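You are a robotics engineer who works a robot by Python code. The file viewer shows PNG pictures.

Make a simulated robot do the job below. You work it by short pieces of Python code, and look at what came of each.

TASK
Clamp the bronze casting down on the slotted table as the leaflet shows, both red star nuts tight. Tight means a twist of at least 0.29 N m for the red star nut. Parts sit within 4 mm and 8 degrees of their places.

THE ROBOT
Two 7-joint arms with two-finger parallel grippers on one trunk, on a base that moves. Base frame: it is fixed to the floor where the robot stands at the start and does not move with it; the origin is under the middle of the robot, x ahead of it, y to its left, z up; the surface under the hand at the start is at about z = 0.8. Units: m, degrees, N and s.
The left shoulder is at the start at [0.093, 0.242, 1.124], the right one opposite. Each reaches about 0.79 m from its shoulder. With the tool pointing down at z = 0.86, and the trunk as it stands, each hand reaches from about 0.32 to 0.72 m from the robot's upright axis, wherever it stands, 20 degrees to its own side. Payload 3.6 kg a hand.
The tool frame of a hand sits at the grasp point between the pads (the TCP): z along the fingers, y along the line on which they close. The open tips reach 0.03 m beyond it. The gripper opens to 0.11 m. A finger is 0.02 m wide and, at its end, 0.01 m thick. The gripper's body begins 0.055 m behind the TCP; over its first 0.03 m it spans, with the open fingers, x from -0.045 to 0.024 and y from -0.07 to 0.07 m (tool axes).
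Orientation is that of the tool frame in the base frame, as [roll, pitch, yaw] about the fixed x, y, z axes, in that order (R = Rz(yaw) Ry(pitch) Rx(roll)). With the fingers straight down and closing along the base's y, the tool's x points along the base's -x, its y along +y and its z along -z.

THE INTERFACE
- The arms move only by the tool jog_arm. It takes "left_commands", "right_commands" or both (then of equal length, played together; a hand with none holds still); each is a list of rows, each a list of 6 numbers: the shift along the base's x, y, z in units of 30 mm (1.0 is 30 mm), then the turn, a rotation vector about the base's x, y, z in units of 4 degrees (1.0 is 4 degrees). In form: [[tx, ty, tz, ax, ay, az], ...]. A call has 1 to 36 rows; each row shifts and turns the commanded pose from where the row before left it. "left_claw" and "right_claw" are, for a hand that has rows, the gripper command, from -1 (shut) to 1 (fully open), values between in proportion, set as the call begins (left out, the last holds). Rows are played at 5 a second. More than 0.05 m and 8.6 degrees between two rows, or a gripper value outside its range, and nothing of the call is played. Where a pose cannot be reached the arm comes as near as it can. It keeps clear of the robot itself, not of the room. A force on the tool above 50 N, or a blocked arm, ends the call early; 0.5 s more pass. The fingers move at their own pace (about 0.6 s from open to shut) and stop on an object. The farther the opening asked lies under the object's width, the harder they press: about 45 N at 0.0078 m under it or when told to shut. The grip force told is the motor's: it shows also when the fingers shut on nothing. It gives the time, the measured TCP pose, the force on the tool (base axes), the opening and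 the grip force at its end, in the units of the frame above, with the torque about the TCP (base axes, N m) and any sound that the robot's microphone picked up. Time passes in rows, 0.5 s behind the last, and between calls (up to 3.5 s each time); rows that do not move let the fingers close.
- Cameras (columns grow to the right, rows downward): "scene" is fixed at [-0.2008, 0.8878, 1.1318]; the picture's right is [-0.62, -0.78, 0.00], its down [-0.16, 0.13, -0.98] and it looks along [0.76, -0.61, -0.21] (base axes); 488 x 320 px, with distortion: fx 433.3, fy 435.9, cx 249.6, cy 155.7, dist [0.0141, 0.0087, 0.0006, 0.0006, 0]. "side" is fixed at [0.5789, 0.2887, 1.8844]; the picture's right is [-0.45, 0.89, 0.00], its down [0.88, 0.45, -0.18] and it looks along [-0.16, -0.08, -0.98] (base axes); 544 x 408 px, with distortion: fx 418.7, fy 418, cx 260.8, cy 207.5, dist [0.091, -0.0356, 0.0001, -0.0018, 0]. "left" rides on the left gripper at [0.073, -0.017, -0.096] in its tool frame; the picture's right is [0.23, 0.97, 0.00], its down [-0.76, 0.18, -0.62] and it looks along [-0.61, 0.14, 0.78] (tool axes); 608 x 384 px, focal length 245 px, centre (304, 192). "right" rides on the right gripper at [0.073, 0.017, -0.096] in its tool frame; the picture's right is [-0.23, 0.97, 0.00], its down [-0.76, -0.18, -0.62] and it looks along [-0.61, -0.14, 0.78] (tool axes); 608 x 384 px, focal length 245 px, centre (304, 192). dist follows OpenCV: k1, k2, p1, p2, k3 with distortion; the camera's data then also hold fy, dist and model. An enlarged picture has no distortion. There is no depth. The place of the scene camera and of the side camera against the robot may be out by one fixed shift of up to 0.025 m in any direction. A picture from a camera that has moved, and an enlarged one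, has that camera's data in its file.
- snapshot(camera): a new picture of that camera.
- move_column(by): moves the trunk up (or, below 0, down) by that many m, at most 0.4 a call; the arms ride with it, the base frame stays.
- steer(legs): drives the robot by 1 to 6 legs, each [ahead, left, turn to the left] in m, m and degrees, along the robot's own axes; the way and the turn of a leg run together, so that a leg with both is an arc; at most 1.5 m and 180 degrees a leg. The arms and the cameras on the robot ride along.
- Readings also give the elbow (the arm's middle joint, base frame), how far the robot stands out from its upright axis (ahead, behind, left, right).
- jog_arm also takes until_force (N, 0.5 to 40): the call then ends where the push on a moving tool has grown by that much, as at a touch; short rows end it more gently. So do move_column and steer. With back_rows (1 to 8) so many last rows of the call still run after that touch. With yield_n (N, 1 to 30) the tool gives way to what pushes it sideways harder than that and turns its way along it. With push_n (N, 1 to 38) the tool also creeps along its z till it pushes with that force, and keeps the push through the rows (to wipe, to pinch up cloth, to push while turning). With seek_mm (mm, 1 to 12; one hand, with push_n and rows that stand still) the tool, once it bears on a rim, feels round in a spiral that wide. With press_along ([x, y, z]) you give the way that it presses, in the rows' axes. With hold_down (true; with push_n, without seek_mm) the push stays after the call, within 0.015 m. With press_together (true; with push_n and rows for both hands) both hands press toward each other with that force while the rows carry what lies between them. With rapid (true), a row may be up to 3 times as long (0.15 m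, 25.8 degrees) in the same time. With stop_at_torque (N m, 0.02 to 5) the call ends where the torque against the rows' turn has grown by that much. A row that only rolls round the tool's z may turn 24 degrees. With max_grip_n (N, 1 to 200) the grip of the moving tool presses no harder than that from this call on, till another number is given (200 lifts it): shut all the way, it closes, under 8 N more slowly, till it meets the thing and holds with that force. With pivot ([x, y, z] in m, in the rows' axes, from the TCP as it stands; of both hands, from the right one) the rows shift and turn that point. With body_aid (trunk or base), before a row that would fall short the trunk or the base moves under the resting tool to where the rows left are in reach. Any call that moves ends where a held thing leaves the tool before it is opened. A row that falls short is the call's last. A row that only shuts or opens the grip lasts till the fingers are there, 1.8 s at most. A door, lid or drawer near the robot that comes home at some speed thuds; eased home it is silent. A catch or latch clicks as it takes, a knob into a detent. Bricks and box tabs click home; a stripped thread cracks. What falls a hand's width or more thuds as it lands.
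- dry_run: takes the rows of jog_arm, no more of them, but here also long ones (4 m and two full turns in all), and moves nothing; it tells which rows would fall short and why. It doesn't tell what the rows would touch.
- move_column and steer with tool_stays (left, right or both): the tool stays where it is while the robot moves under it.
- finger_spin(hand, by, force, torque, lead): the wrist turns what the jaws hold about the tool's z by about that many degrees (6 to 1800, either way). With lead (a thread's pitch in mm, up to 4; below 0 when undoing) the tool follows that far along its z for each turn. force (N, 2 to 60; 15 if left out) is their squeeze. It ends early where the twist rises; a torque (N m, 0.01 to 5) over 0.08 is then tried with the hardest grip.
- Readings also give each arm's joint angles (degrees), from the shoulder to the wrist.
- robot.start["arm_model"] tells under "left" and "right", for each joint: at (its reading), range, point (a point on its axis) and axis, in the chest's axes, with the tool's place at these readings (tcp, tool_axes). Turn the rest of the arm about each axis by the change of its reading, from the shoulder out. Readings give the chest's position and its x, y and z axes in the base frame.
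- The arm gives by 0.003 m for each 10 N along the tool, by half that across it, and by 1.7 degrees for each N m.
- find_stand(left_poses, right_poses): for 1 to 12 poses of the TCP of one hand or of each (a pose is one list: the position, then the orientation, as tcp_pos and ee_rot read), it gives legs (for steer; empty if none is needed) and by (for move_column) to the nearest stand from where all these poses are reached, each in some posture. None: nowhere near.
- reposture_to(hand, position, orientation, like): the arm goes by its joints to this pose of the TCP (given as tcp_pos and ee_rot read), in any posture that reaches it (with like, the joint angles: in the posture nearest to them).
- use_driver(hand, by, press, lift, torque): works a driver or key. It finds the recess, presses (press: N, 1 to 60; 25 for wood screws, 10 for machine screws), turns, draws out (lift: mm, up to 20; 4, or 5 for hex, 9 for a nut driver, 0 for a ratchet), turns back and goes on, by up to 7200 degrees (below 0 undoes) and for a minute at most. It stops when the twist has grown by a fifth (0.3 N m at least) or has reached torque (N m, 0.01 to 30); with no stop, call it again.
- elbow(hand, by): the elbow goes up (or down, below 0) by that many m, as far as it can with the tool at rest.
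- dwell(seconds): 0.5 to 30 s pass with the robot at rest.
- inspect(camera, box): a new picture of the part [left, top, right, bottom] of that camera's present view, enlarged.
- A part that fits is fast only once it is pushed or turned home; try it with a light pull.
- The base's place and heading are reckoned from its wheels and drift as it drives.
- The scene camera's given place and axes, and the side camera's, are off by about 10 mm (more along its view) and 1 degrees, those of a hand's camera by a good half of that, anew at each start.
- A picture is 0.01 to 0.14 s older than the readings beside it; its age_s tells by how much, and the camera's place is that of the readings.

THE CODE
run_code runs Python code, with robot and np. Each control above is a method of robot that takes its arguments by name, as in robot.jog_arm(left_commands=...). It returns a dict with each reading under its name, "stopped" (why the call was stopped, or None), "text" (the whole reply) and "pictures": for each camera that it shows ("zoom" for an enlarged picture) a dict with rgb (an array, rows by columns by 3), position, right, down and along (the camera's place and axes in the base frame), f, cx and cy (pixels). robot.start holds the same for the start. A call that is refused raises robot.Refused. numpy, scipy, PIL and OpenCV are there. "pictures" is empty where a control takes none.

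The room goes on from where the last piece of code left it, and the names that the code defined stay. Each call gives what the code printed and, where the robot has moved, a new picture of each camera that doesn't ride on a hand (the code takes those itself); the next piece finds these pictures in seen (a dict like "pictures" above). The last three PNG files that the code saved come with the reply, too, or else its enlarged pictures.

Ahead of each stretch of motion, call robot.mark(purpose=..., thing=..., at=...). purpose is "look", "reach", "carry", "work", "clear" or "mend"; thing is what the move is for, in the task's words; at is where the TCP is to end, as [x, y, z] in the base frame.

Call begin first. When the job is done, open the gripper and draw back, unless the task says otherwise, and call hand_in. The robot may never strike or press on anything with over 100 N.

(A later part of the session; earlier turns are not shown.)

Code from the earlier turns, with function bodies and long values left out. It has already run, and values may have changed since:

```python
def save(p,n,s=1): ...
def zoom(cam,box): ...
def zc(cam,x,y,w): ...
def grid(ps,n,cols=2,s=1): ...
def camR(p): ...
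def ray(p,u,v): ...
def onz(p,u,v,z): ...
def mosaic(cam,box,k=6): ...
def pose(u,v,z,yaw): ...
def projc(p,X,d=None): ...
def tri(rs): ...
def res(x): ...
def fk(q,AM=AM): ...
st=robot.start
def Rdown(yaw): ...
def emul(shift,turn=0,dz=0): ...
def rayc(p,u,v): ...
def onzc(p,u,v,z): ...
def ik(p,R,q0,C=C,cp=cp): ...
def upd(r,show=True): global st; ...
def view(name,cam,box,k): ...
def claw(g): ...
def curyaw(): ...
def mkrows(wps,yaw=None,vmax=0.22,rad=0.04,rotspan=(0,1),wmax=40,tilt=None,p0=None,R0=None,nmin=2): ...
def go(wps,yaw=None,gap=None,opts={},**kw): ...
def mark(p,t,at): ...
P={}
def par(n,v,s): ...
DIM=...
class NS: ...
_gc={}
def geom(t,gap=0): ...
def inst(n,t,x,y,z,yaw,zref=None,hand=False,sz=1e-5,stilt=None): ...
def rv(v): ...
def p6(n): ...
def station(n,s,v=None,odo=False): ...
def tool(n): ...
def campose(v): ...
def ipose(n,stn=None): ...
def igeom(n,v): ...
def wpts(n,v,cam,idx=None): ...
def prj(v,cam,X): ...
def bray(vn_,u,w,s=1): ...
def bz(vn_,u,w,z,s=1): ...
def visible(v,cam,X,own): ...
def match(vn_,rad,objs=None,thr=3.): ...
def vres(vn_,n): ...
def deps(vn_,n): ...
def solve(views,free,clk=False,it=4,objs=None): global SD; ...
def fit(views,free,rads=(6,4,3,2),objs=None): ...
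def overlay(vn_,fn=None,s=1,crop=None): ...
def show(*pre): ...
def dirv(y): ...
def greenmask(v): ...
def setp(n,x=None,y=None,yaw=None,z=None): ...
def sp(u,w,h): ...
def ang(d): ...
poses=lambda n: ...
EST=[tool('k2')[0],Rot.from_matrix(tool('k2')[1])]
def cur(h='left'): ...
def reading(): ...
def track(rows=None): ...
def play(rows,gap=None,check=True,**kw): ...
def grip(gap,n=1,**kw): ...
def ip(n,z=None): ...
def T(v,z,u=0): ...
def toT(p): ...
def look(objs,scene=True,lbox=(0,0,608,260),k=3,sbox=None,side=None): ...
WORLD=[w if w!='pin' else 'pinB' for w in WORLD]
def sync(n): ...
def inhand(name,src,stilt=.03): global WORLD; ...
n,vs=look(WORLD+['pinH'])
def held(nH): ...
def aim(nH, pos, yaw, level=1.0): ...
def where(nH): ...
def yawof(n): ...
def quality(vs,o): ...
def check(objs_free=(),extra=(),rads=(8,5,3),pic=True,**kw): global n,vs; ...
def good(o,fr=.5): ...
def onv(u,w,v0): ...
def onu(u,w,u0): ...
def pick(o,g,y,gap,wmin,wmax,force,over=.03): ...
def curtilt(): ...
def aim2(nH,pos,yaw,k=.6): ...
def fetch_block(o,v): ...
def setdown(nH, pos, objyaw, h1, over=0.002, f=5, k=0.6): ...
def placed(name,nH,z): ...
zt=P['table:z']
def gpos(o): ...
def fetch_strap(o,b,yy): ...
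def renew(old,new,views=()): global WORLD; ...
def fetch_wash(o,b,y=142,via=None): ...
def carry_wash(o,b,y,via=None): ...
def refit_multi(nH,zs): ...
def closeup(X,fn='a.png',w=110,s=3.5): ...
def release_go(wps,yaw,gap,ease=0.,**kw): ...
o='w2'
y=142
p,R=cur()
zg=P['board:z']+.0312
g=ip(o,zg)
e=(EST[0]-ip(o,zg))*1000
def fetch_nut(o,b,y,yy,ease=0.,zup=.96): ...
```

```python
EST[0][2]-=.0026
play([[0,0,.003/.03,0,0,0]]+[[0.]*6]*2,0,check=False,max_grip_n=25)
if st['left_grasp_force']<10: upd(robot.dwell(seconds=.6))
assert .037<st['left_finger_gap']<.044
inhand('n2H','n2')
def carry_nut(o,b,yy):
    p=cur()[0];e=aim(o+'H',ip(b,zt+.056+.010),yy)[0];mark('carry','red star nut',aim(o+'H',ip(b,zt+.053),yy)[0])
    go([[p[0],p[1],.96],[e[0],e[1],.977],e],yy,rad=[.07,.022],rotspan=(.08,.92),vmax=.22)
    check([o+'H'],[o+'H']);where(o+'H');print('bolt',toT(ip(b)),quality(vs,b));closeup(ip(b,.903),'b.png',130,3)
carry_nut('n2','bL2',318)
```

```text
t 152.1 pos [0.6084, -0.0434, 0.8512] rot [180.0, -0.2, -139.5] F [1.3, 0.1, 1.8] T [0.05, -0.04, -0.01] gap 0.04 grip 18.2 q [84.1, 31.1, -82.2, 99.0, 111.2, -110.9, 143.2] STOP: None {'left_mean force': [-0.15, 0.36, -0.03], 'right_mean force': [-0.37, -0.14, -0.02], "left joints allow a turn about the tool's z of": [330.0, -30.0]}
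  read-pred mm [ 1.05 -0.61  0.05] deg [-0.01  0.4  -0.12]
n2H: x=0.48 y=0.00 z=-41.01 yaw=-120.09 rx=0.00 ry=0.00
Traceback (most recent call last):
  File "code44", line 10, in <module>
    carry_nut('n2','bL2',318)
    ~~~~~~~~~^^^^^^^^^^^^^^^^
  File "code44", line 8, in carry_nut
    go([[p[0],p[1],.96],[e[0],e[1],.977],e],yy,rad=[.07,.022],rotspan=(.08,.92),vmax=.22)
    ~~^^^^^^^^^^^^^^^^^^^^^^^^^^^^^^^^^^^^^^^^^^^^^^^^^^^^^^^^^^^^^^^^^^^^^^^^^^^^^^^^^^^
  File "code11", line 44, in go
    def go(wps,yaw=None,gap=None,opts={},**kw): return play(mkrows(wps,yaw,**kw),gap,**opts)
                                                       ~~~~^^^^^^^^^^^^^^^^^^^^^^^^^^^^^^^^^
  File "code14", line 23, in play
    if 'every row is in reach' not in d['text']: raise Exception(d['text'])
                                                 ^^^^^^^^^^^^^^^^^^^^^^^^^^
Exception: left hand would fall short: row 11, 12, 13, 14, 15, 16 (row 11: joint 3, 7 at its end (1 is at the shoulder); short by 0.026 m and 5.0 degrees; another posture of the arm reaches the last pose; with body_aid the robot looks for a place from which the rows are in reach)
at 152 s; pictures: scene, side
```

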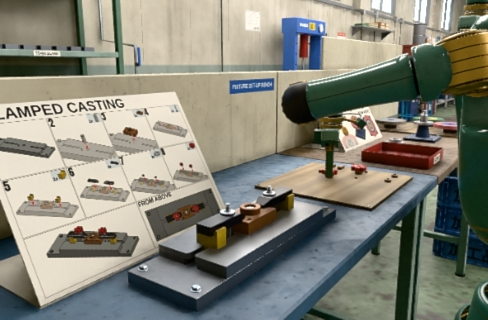

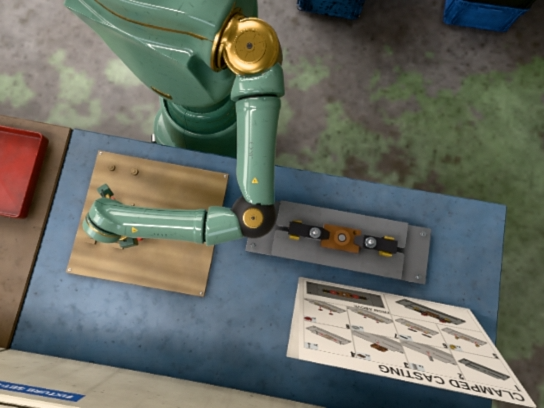

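```python
for a,b in [('bL2','bL3'),('bR','bR3'),('wL','wL3'),('wR','wR3')]: renew(a,b)
check(['n2H','bL3','bR3','wL3','wR3'],['n2H'],rads=(4,3,2),sbox=[180,170,320,260],side=[270,205,415,275])
for o in ['bL3','bR3','wL3','wR3']: print(o,toT(ip(o)))
overlay(vs[2],'c.png',1.8)
def carry_nut(o,b,yy):
    p=cur()[0];e=aim(o+'H',ip(b,zt+.056+.010),yy,0)[0];mark('carry','red star nut',aim(o+'H',ip(b,zt+.053),yy,0)[0])
    go([[p[0],p[1],.96],[e[0],e[1],.977],e],yy,rad=[.07,.022],rotspan=(.33,.95),vmax=.22)
    check([o+'H'],[o+'H']);where(o+'H');print('bolt',toT(ip(b)),quality(vs,b));closeup(ip(b,.903),'b.png',130,3)
carry_nut('n2','bL3',300)
```

```text
fit (1039, 0.309)
k45@ 0=-0.02 1=0.06 2=0.12 3=0.19 4=0.13 5=-0.04
n2H: x=0.62 y=0.04 z=-41.21 yaw=-120.09 rx=0.32 ry=0.05
bL3: x=378.49 y=472.25 yaw=16.68
bR3: x=417.46 y=346.22 yaw=16.68
wL3: x=378.84 y=472.80
wR3: x=417.96 y=346.07
  n2H moved [-0.11 -0.05 -0.08] quality [(52, 55), (0, 0), (0, 0)]
  bL3 moved [ 0.14 -0.1   0.  ] quality [(0, 0), (22, 26), (13, 22)]
  bR3 moved [ 0.01 -0.06  0.  ] quality [(0, 0), (20, 22), (17, 22)]
  wL3 moved [ 0.08 -0.35  0.  ] quality [(0, 0), (31, 36), (18, 41)]
  wR3 moved [-0.48  0.08  0.  ] quality [(0, 0), (30, 37), (27, 41)]
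  est change [ 0.5  -0.24  0.14]
bL3 [ -0.2082  66.0731 -20.    ]
bR3 [  0.8176 -65.8446 -20.    ]
wL3 [ 0.279  66.4966 38.    ]
wR3 [  1.2507 -66.123   38.    ]
t 156.1 pos [0.3783, 0.4736, 0.9459] rot [-179.9, 0.1, -60.1] F [-0.3, -0.1, -0.9] T [0.01, 0.03, -0.02] gap 0.0398 grip 21.7 q [97.4, 112.6, -85.5, 98.2, 126.9, -109.5, 140.9] STOP: None {"left joints allow a turn about the tool's z of": [340.0, -40.0]}
  read-pred mm [-0.09  0.45 -1.21] deg [ 0.15 -0.01 -0.06]
fit (700, 0.306)
k46@ 0=0.26 1=0.07 2=1.34 3=-0.64 4=0.76 5=-0.37
n2H: x=-0.43 y=-0.31 z=-42.46 yaw=-120.14 rx=-0.31 ry=1.10
  n2H moved [-0.6   0.78  0.09] quality [(42, 58), (17, 49)]
  est change [0.22 0.29 0.73]
n2H in table frame mm [-0.48 67.55 64.89] yaw 163.05 lean [ 0.55 -1.12]
bolt [ -0.2082  66.0731 -20.    ] [(0, 0), (23, 26)]
at 156 s; pictures: scene, side, c.png, a.png, b.png
```

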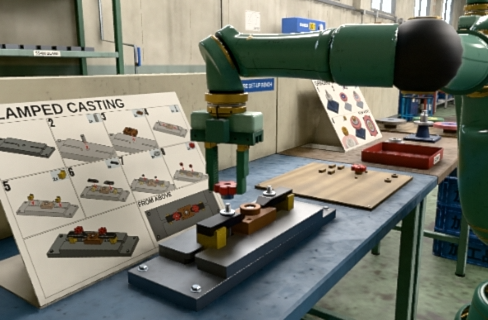

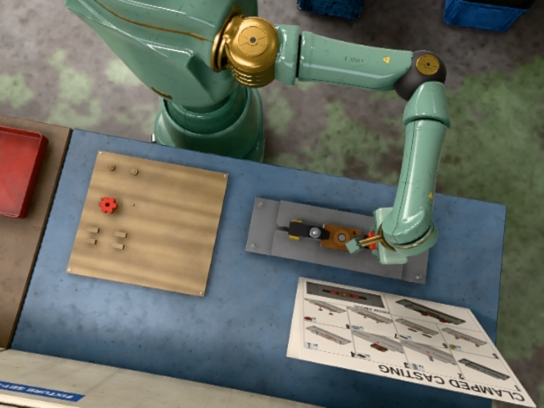

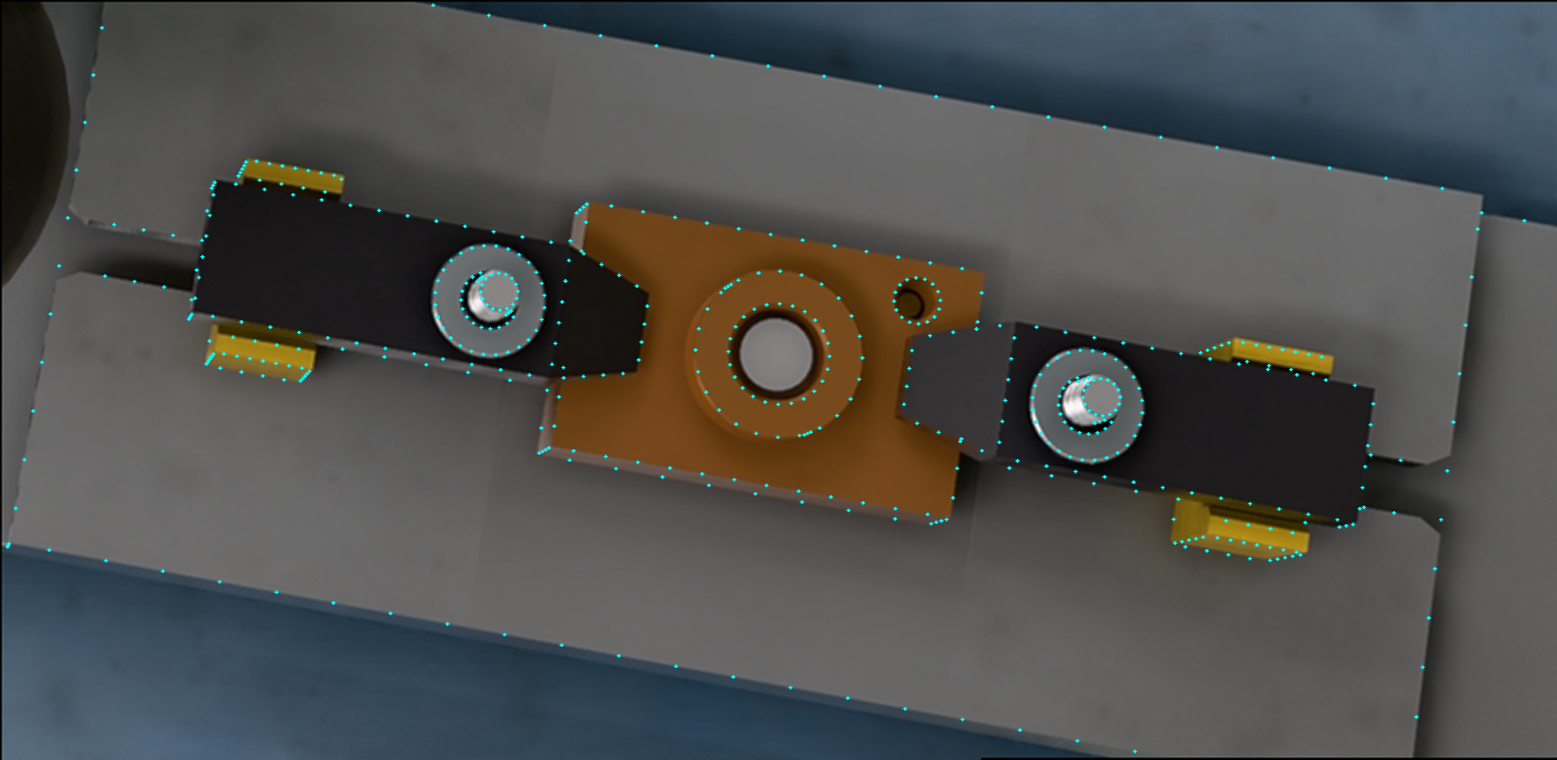

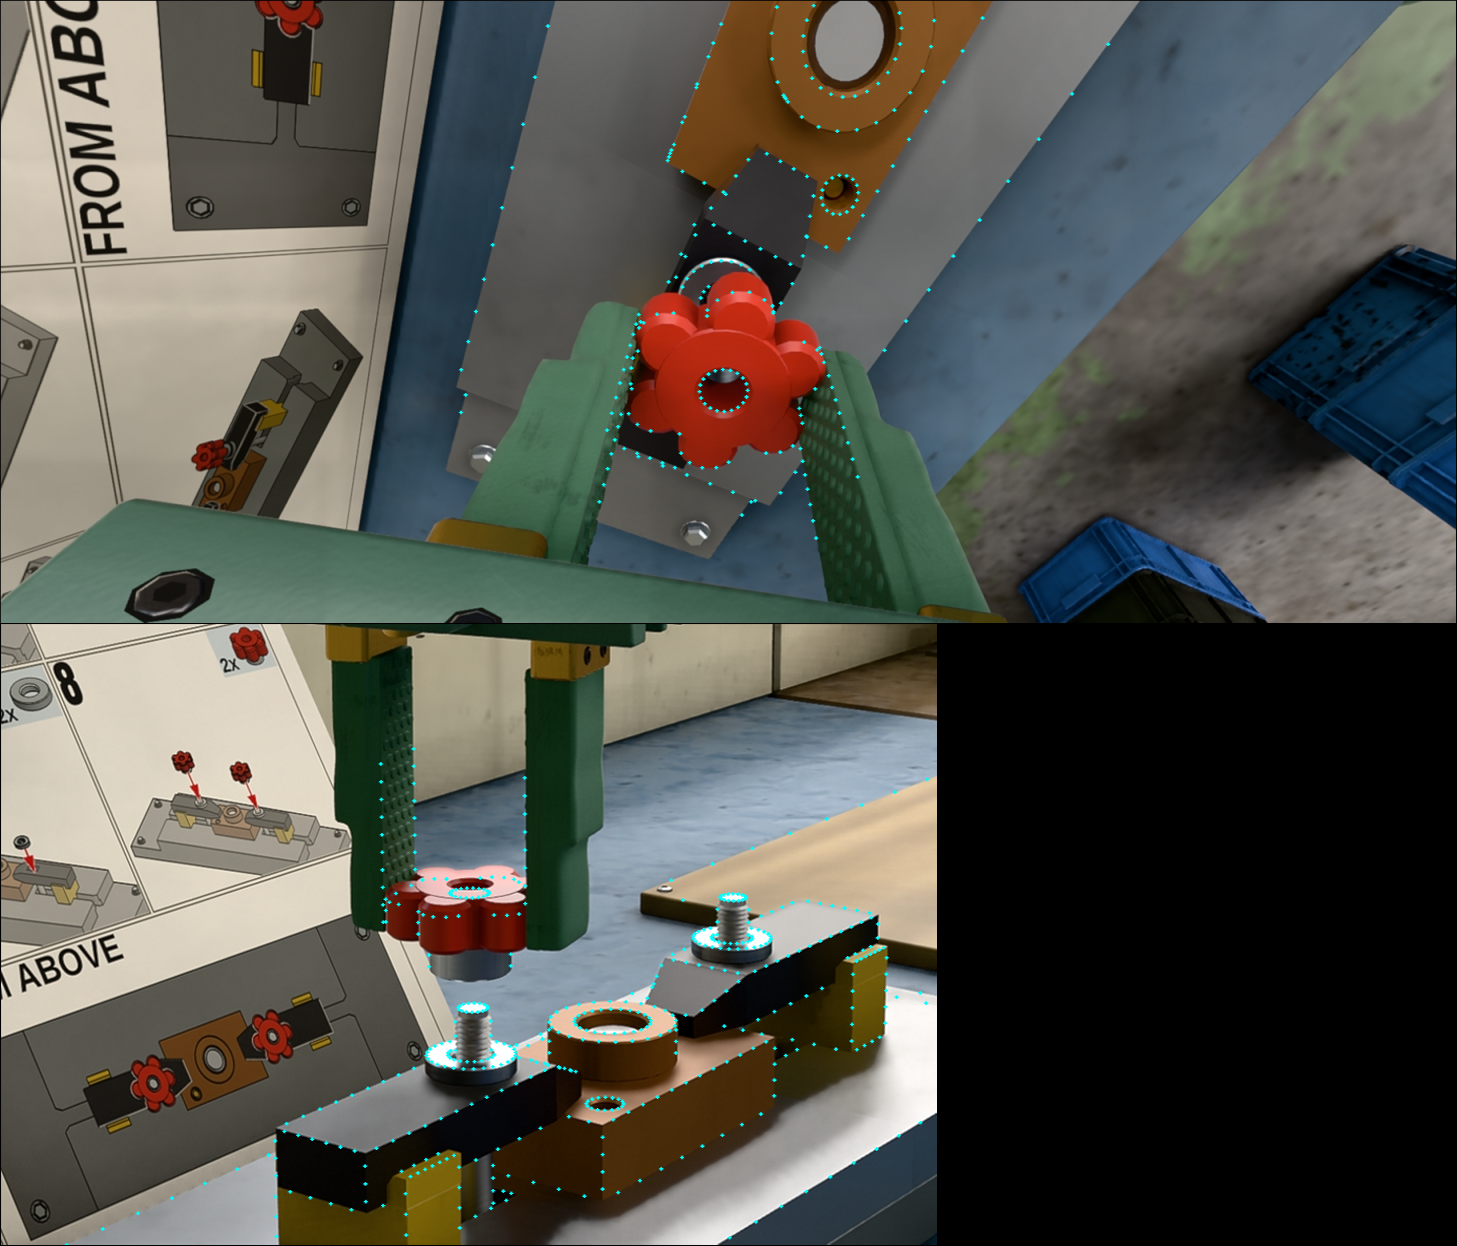

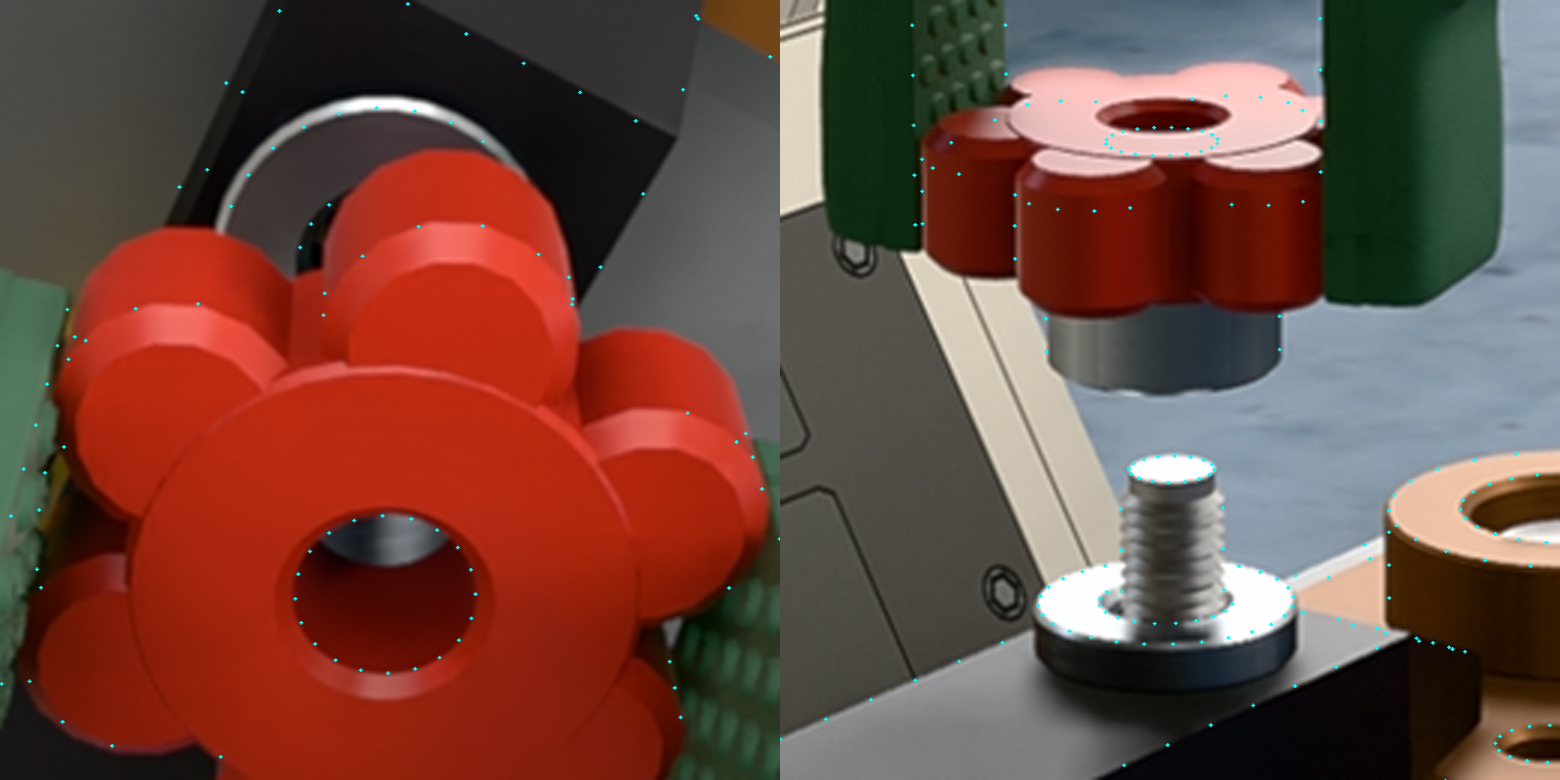

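```python
geom0=geom
DIM['nut']=dict(h=.024,ri=.0052,ro=.0062,hi=.023,rd=.0146,R=.0155,rl=.007,rf=.0055,hf=.0237,hl=.0222,rh=.011,hb=.0006)
for k,v_ in DIM['nut'].items(): par('nut.'+k,v_,.0005)
def geom(t,gap=0):
    if t!='nut': return geom0(t,gap)
    key=('nut2',)+tuple(P['nut.'+k] for k in DIM[t])
    if key in _gc: return _gc[key]
    d=NS({k:P['nut.'+k] for k in DIM[t]});A=[];S=[]
    def circ(x,y,z,r,n,a0=0,a1=360):
        a=np.radians(a0+(a1-a0)*(np.arange(n)+.5)/n);A.append(np.c_[x+r*np.cos(a),y+r*np.sin(a),np.full(n,z),-np.sin(a),np.cos(a),np.zeros((n,2))])
    def sil(x,y,r,z0,z1,n):
        for s_ in (-1,1): A.append(np.array([[x,y,z,0,0,1,s_*r] for z in np.linspace(z0,z1,n)]))
    def cyl(x,y,r,z0,z1):
        a=np.arange(24)*np.pi/12;S.append(np.r_[np.c_[np.cos(a),np.sin(a),0*a,r+x*np.cos(a)+y*np.sin(a)],[[0,0,1,z1],[0,0,-1,-z0]]])
    circ(0,0,d.h,d.ro,20);circ(0,0,d.h,d.rd,24);circ(0,0,d.hb,d.rh,20);sil(0,0,d.rh,.001,.006,5);cyl(0,0,d.rd,.01,d.h);cyl(0,0,d.rh,-.001,d.h)
    for k in range(6):
        x,y=d.R*np.cos(k*np.pi/3),d.R*np.sin(k*np.pi/3);circ(x,y,d.hl,d.rl,5,k*60-70,k*60+70);circ(x,y,d.hf,d.rf,5,k*60-70,k*60+70);sil(x,y,d.rl,.013,.021,3);cyl(x,y,d.rl,.011,d.hl);cyl(x,y,d.rf,.01,d.hf)
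    _gc[key]=(np.vstack(A),S);return _gc[key]
nv=['side0','scene0','left0','right0','left1','left5','left11','scene11','scene33','left43']
print(fit(nv,lambda q:q.startswith(('nut.','n1:','n2:')),(2,1.5,1.5),objs=['n1','n2']));show('nut.','n1:','n2:')
P['n2H:x']=.0005;P['n2H:y']=0;P['n2H:z']=-.041
refit_multi('n2H',[-.040,-.0405,-.041,-.0415]);print(fit(vs,lambda q:q.startswith((n+'@','n2H:')),(2,2)));sync(n);show('n2H:');where('n2H');closeup(ip('bL3',.903),'b.png',130,3)
```

```text
(1748, 0.281)
nut. h=24.03 ri=5.20 R=15.44 rl=6.97 hl=22.28 rh=10.89 ro=6.27 hi=23.00 rd=14.64 rf=5.50 hf=23.80 hb=0.47
n1: x=584.32 y=-144.41 yaw=110.75
n2: x=607.79 y=-43.28 yaw=100.42
n2H: x=0.63 y=0.09 z=-40.70 yaw=-120.08 rx=0.16 ry=0.16
[(89, 114), (84, 104)]
n2H in table frame mm [ 0.16 66.6  66.64] yaw 163.11 lean [-0.13 -0.31]
(807, 0.279)
n2H: x=0.47 y=0.04 z=-40.99 yaw=-120.07 rx=0.13 ry=0.19
n2H in table frame mm [ 0.1  66.7  66.68] yaw 163.16 lean [-0.08 -0.36]
at 156 s; pictures: b.png
```

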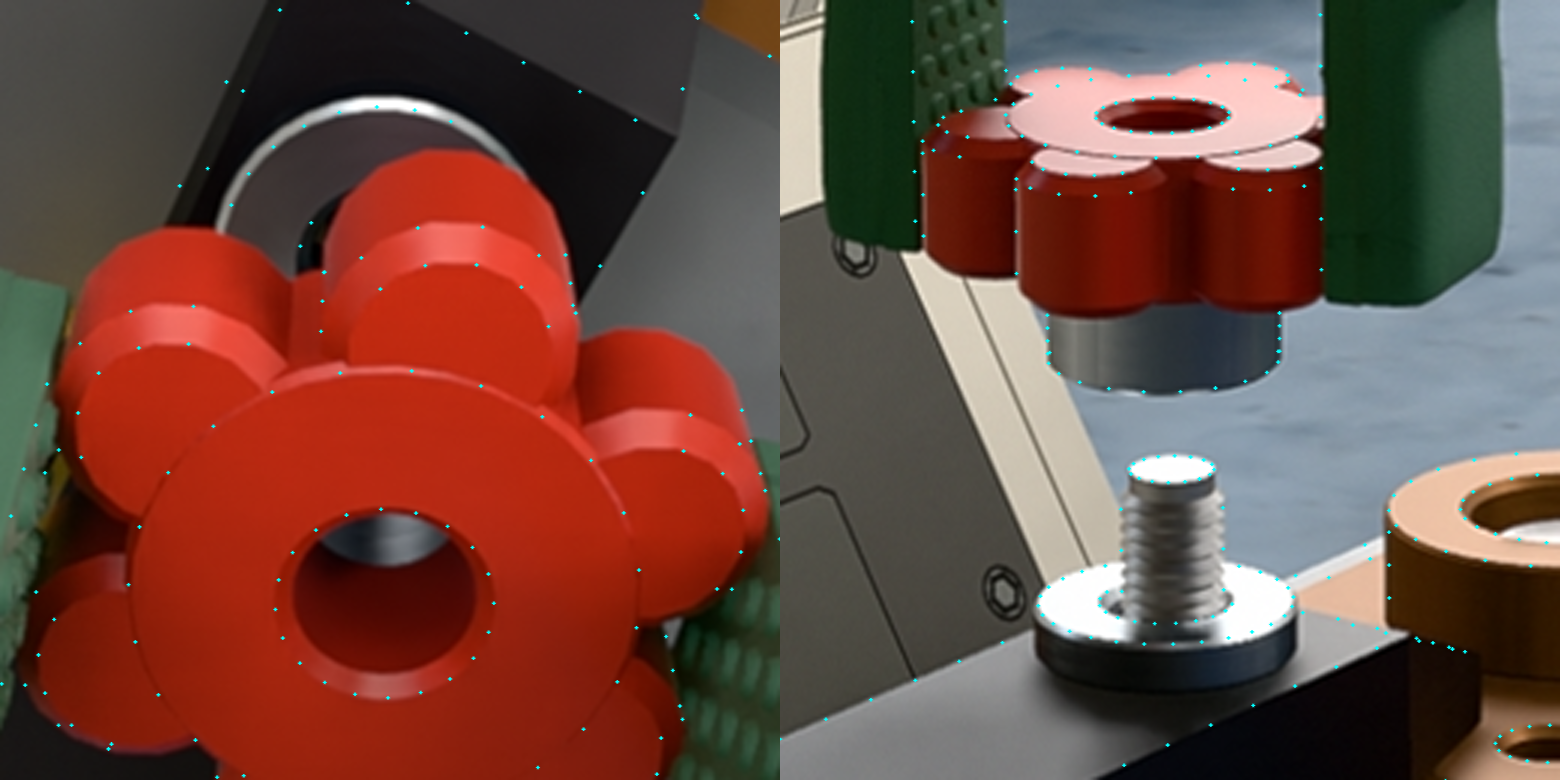

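```python
setdown('n2H',T(.0661,zt+.050,-.0002),None,.010,over=.002,f=4,k=.5)
check(['n2H'],['n2H'],rads=(4,3,2));where('n2H');closeup(ip('bL3',.9),'b.png',130,3)
```

```text
t 158.0 pos [0.3783, 0.471, 0.9294] rot [-179.8, 0.2, -60.1] F [0.8, -0.6, 1.6] T [0.02, -0.01, -0.04] gap 0.0398 grip 21.5 q [97.2, 112.6, -88.5, 98.5, 124.3, -105.1, 138.9] STOP: stopped in row 6 (left hand): the force on the tool changed by as much as was asked; the commanded pose now lies on the row's line, as far along as the tool got {"left joints allow a turn about the tool's z of": [340.0, -40.0], 'stopped in row 6 (left hand)': "the force on the tool changed by as much as was asked; the commanded pose now lies on the row's line, as far along as the tool got"}
n2H in table frame mm [ 0.03 65.82 48.89] yaw 163.12 lean [-0.19 -0.44]
fit (771, 0.247)
k47@ 0=0.07 1=-0.25 2=-0.49 3=-0.54 4=0.30 5=0.15
n2H: x=0.36 y=0.03 z=-41.14 yaw=-120.06 rx=0.12 ry=0.26
  n2H moved [-0.   -0.18 -0.63] quality [(83, 114), (88, 103)]
  est change [ 0.07 -0.25 -0.49]
n2H in table frame mm [-0.03 65.65 48.25] yaw 163.13 lean [-0.14 -0.47]
at 158 s; pictures: scene, side, a.png, b.png
```

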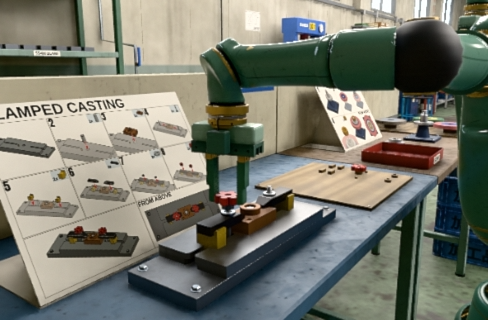

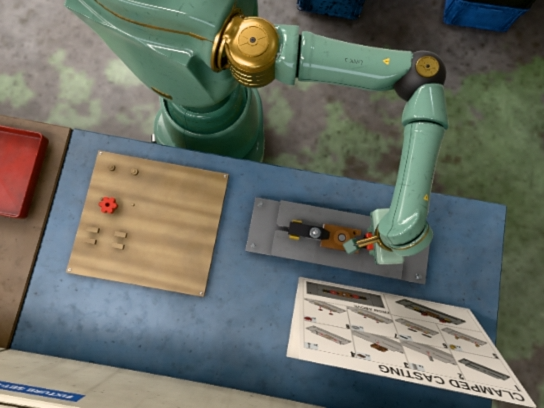

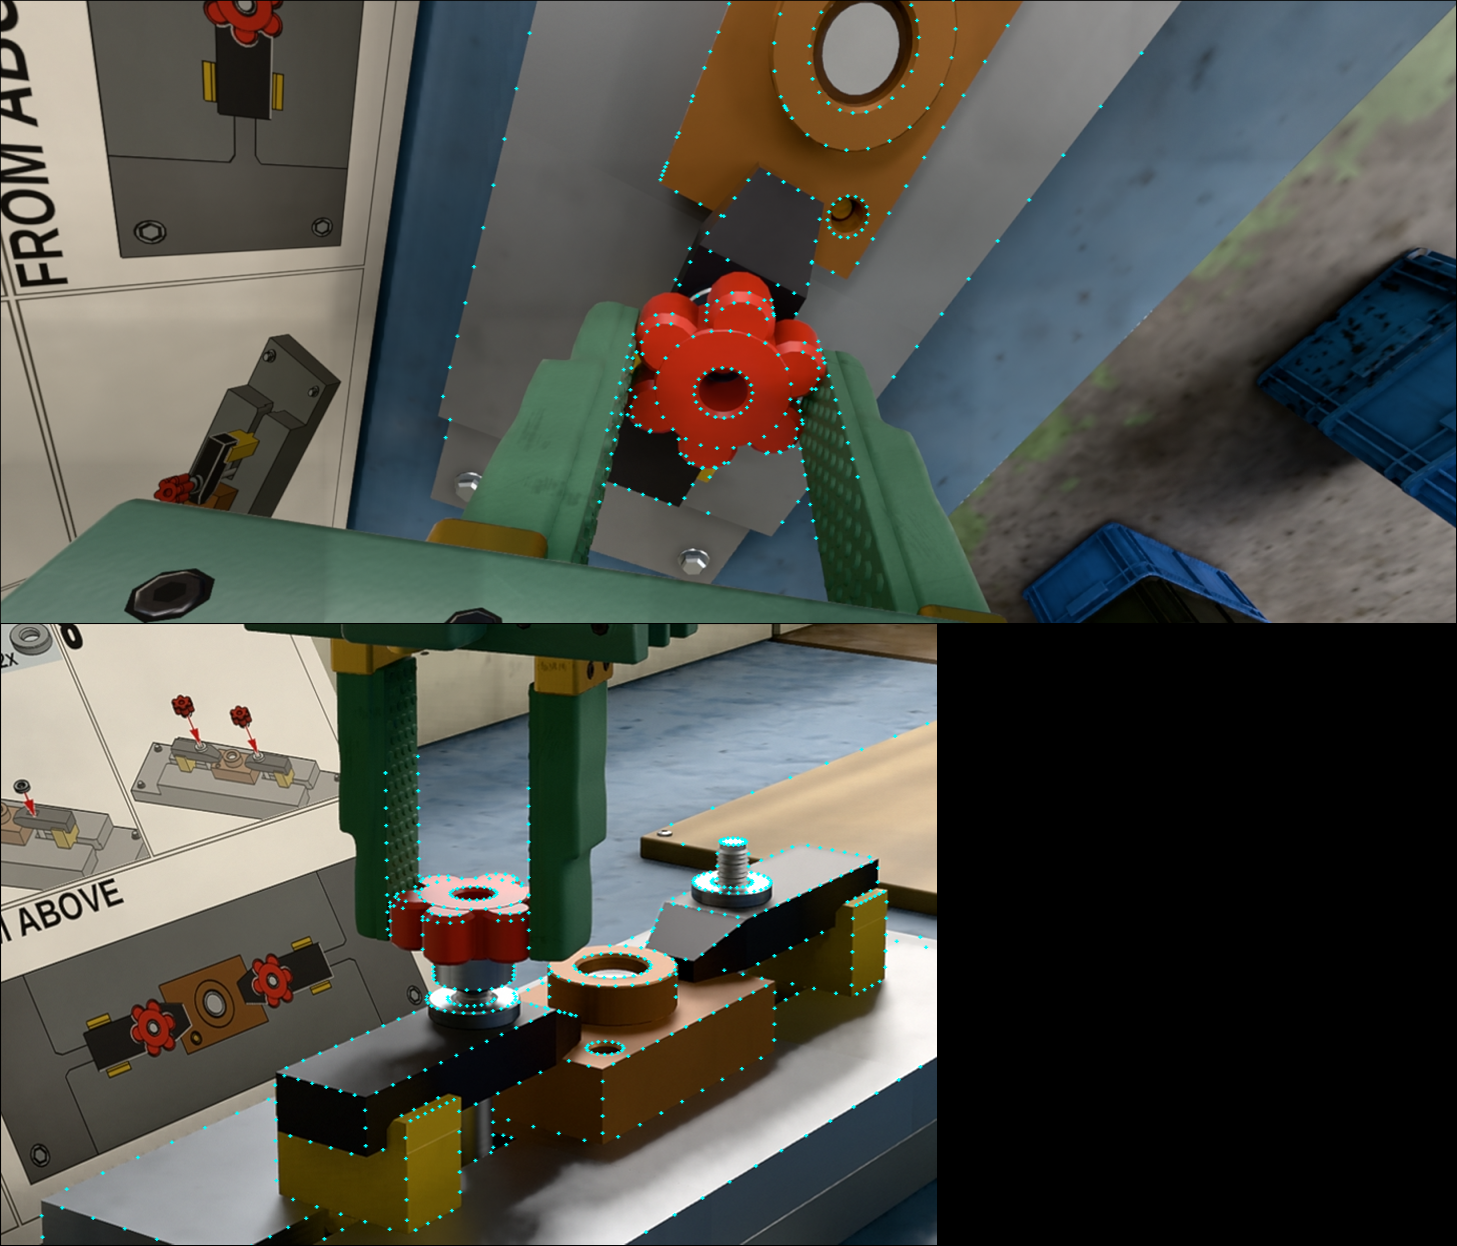

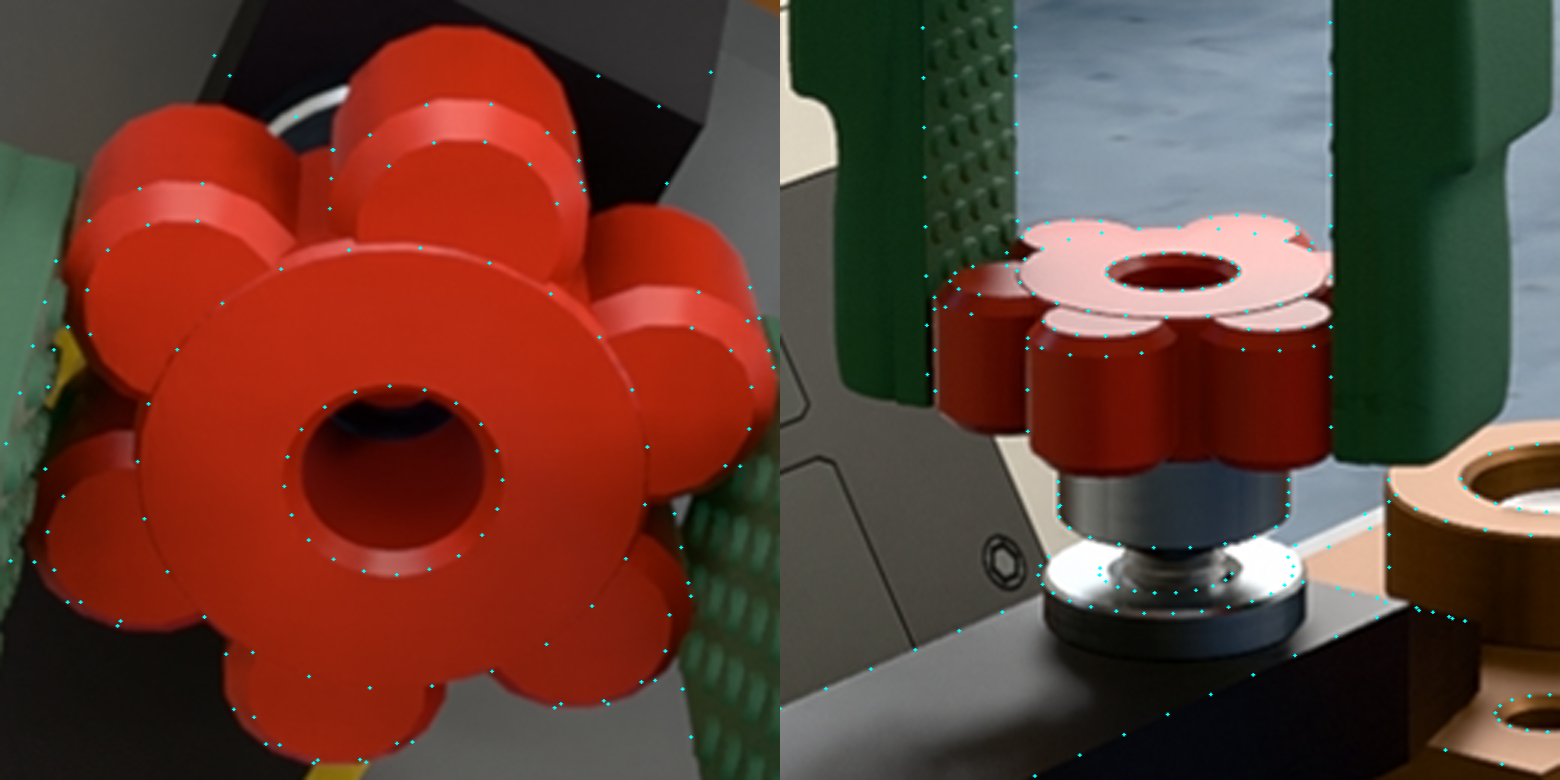

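```python
mark('work','red star nut',aim('n2H',T(.066,zt+.043),300,0)[0])
r=upd(robot.finger_spin(hand='left',by=720,force=15,torque=0.42,lead=1.5));print(r['text']);track()
def nutfit(name,b,z0):
    # the nut as a free part, after the fingers have opened
    global WORLD,n,vs
    WORLD=[w for w in WORLD if w!=name];c=EST[0]
    inst(name,'nut',c[0],c[1],z0,0,'table:z',sz=.003,stilt=.03);WORLD.append(name)
    n,vs=look(WORLD);fit(vs,lambda q:q.startswith(n+'@'),(6,4,2),objs=[w for w in WORLD if w!=name]+['fing']);sync(n)
    best=None;keys=[q for q in P if q.startswith(name+':')];c=ip(b)
    for dz in (-.0015,0,.0015):
        for yw in range(0,60,10):
            setp(name,c[0],c[1],yw,z0+dz);P[name+':rx']=P[name+':ry']=0
            fit(vs,lambda q:q.startswith(name+':'),(5,3,2),objs=[name]);s_=sum(a for a,_ in quality(vs,name))
            if best is None or s_>best[0]: best=(s_,{k:P[k] for k in keys})
    P.update(best[1]);fit(vs,lambda q:q.startswith(name+':'),(2,),objs=[name]);show(name+':');print(quality(vs,name),'nut',toT(ip(name)),'tcp',toT(EST[0]))
    grid([overlay(vs[0],s=.8),overlay(vs[1],s=1.05)],'a.png',1);closeup(ip(b,.895),'b.png',130,3)
nutfit('nL','bL3',.046)
```

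```text
t 186.0 pos [0.3774, 0.4723, 0.9275] rot [-179.8, 0.1, 119.6] F [0.1, -0.4, -0.2] T [0.01, 0.0, -0.01] gap 0.0614 grip 0.1 q [55.6, 116.2, -66.9, 97.8, 130.4, -81.4, -54.8] STOP: None {'left_mean force': [0.13, 0.5, 0.35], 'right_mean force': [0.05, -0.23, 0.33], 'fingers rolled': 720.0, 'strokes': 5}
time: 186.0
left_tcp_pos: [0.3774, 0.4723, 0.9275]
left_ee_rot: [-179.8, 0.1, 119.6]
left_ft_force: [0.1, -0.4, -0.2]
left_mean force: [0.13, 0.5, 0.35]
left_wrist_torque: [0.01, 0.0, -0.01]
left_finger_gap: 0.0614
left_grasp_force: 0.1
left_joint angles: [55.6, 116.2, -66.9, 97.8, 130.4, -81.4, -54.8]
left_elbow: [0.1285, 0.3638, 1.2158]
right_tcp_pos: [0.433, -0.45, 1.1535]
right_ee_rot: [-179.9, -0.2, 180.0]
right_ft_force: [0.4, -0.3, -0.3]
right_mean force: [0.05, -0.23, 0.33]
right_wrist_torque: [-0.03, 0.0, -0.01]
right_finger_gap: 0.1099
right_grasp_force: 0.0
right_joint angles: [154.2, 66.2, -100.6, 126.6, -101.3, 136.3, -166.7]
right_elbow: [0.2963, -0.6846, 1.2419]
trunk travel left (down, up): [-0.242, 0.521]
robot x, y, heading: [0.1085, -0.1695, 0.2]
stands out: [0.381, 0.309, 0.722, 0.582]
chest position: [0.1802, -0.1695, 1.1286]
chest axes: [[0.9788, 0.002, -0.2047], [-0.0021, 1.0, -0.0002], [0.2047, 0.0006, 0.9788]]
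fingers rolled: 720.0
strokes: 5
nL: x=378.45 y=472.73 z=45.25 yaw=0.38 rx=-0.05 ry=0.12
[(99, 124), (114, 127)] nut [-0.1163 66.545  45.2476] tcp [ 0.0177 66.5804 87.2506]
at 186 s; pictures: scene, side, a.png, b.png
```

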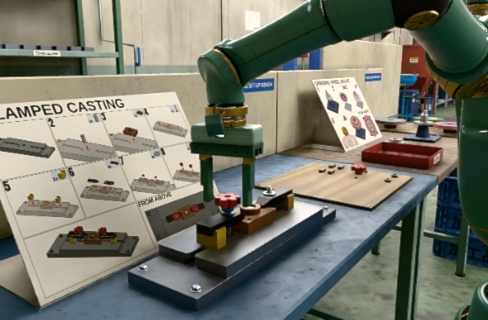

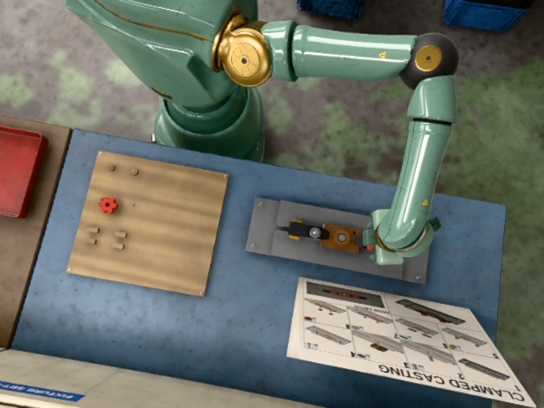

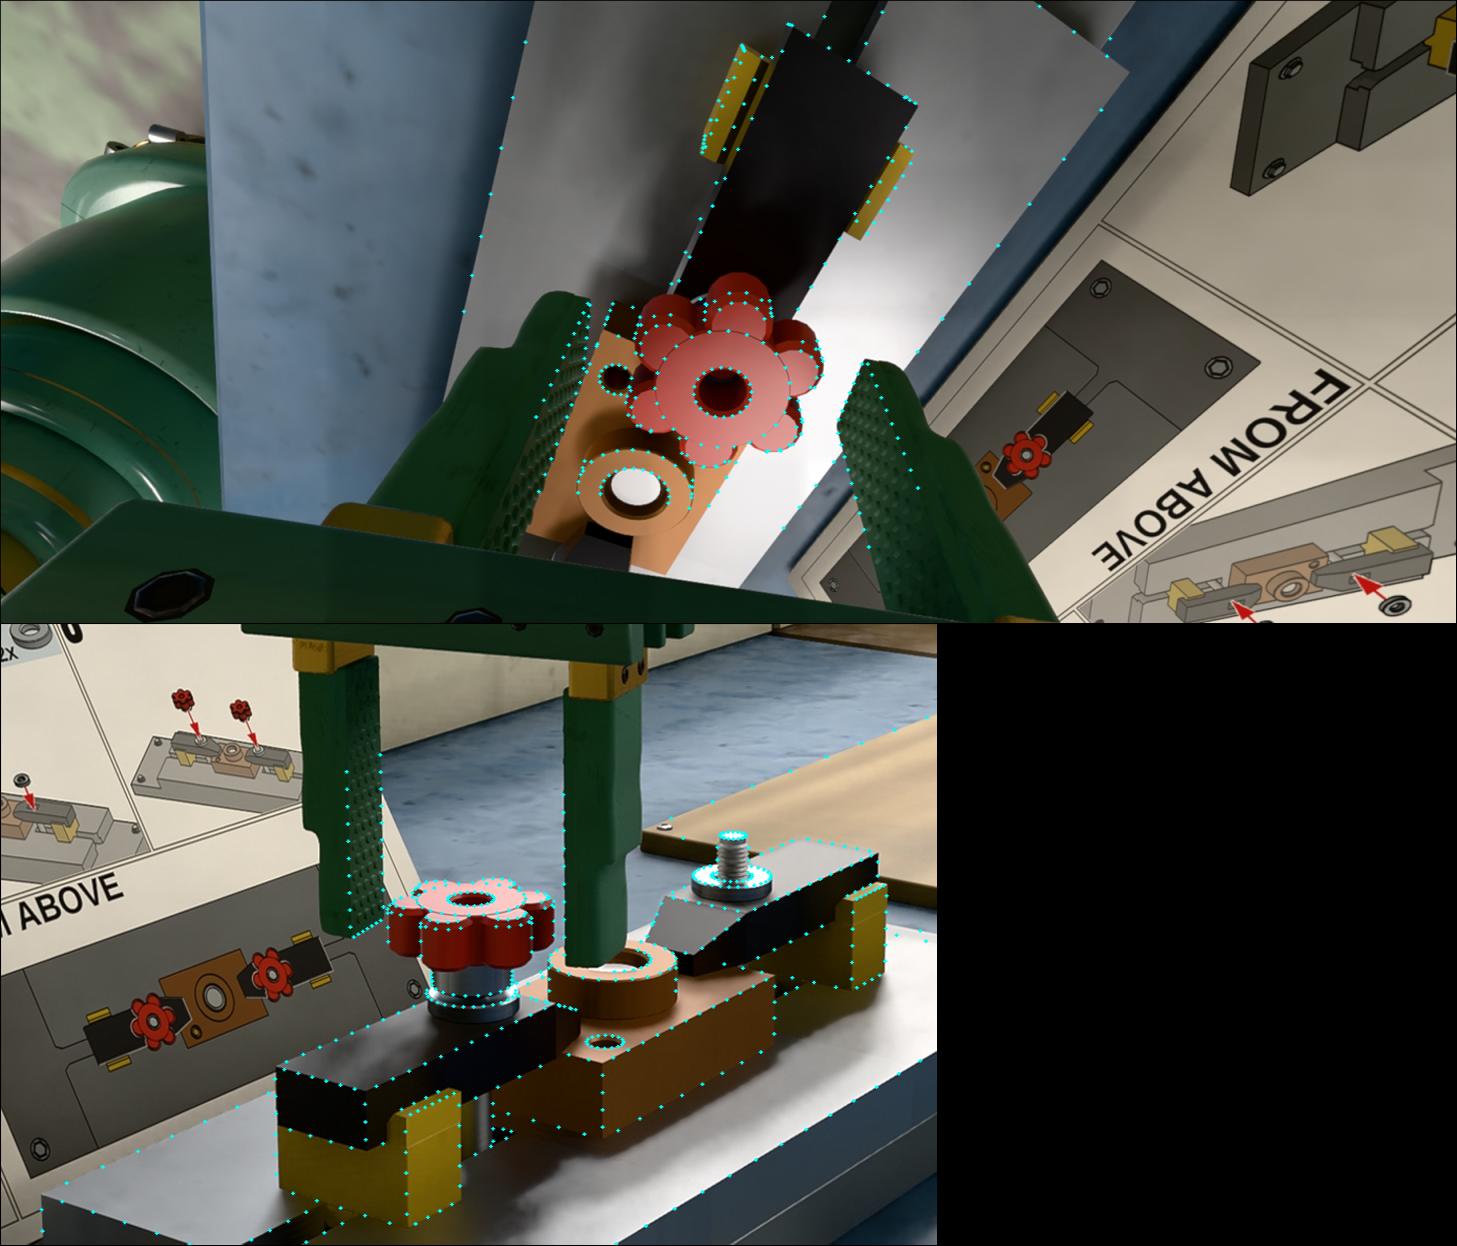

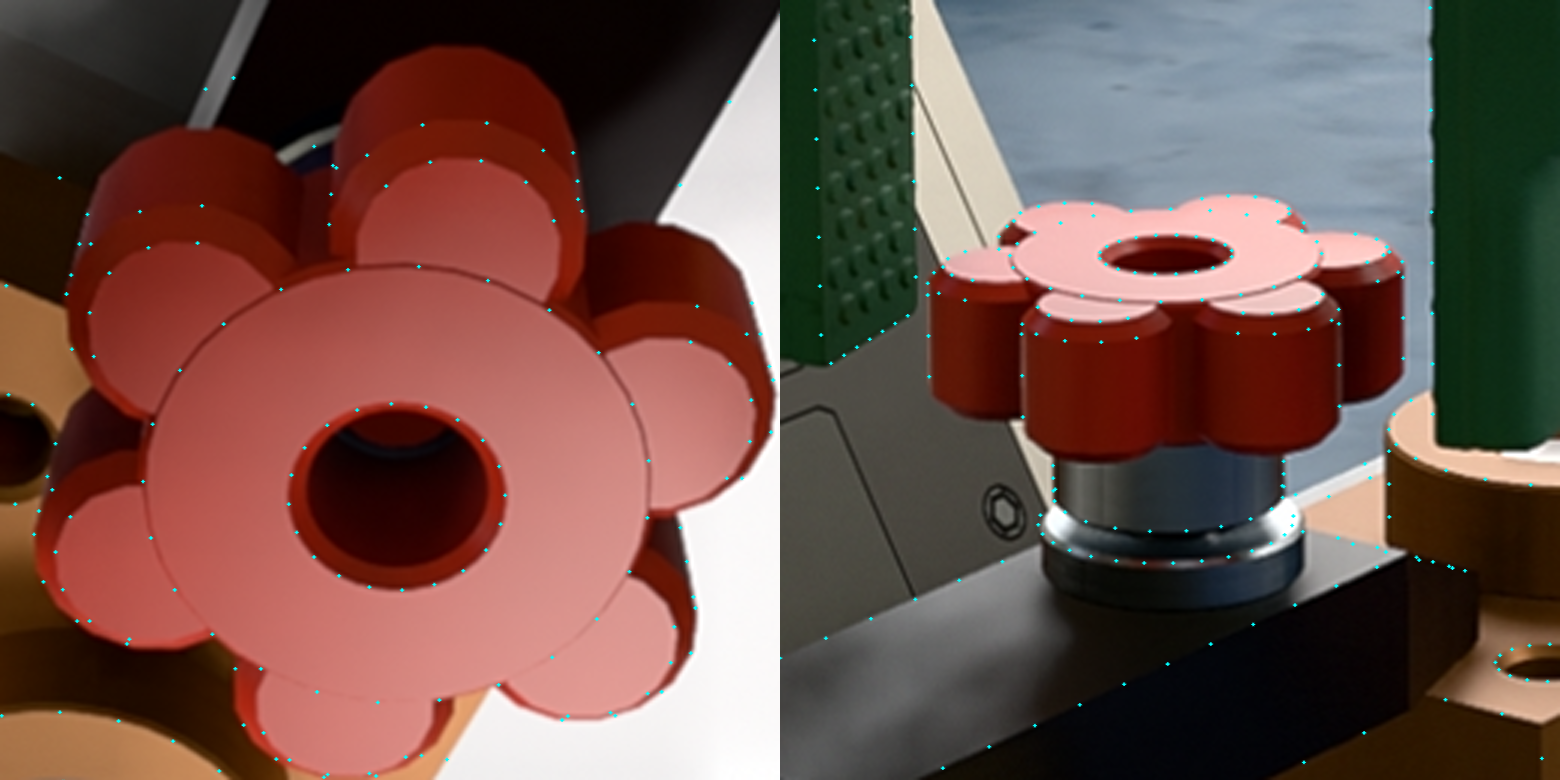

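```python
r=upd(robot.finger_spin(hand='left',by=1440,force=15,torque=0.42,lead=1.5));print(r['text'][-400:]);track()
nutfit('nL','bL3',.043)
```

```text
t 230.8 pos [0.38, 0.4737, 0.9261] rot [-179.4, 0.7, 155.8] F [0.2, -0.3, 0.6] T [0.01, 0.01, 0.0] gap 0.0608 grip 0.1 q [33.2, 121.7, -59.2, 97.2, 139.7, -66.2, -31.0] STOP: the twist at the wrist rose to the torque asked for {'left_mean force': [-0.8, -0.04, 0.38], 'right_mean force': [-0.12, 0.27, 0.13], 'fingers rolled': 767.0, 'strokes': 7}
.7]
right_elbow: [0.2963, -0.6846, 1.2419]
trunk travel left (down, up): [-0.242, 0.521]
robot x, y, heading: [0.1085, -0.1694, 0.2]
stands out: [0.381, 0.309, 0.705, 0.582]
chest position: [0.1805, -0.1696, 1.1286]
chest axes: [[0.9788, 0.0019, -0.2049], [-0.0019, 1.0, -0.0001], [0.2049, 0.0005, 0.9788]]
fingers rolled: 767.0
strokes: 7
stopped: the twist at the wrist rose to the torque asked for
nL: x=378.41 y=473.31 z=42.80 yaw=34.32 rx=-0.05 ry=0.09
[(57, 123), (106, 121)] nut [ 0.0144 67.1097 42.8044] tcp [ 0.5542 67.4059 86.4989]
at 231 s; pictures: scene, side, a.png, b.png
```

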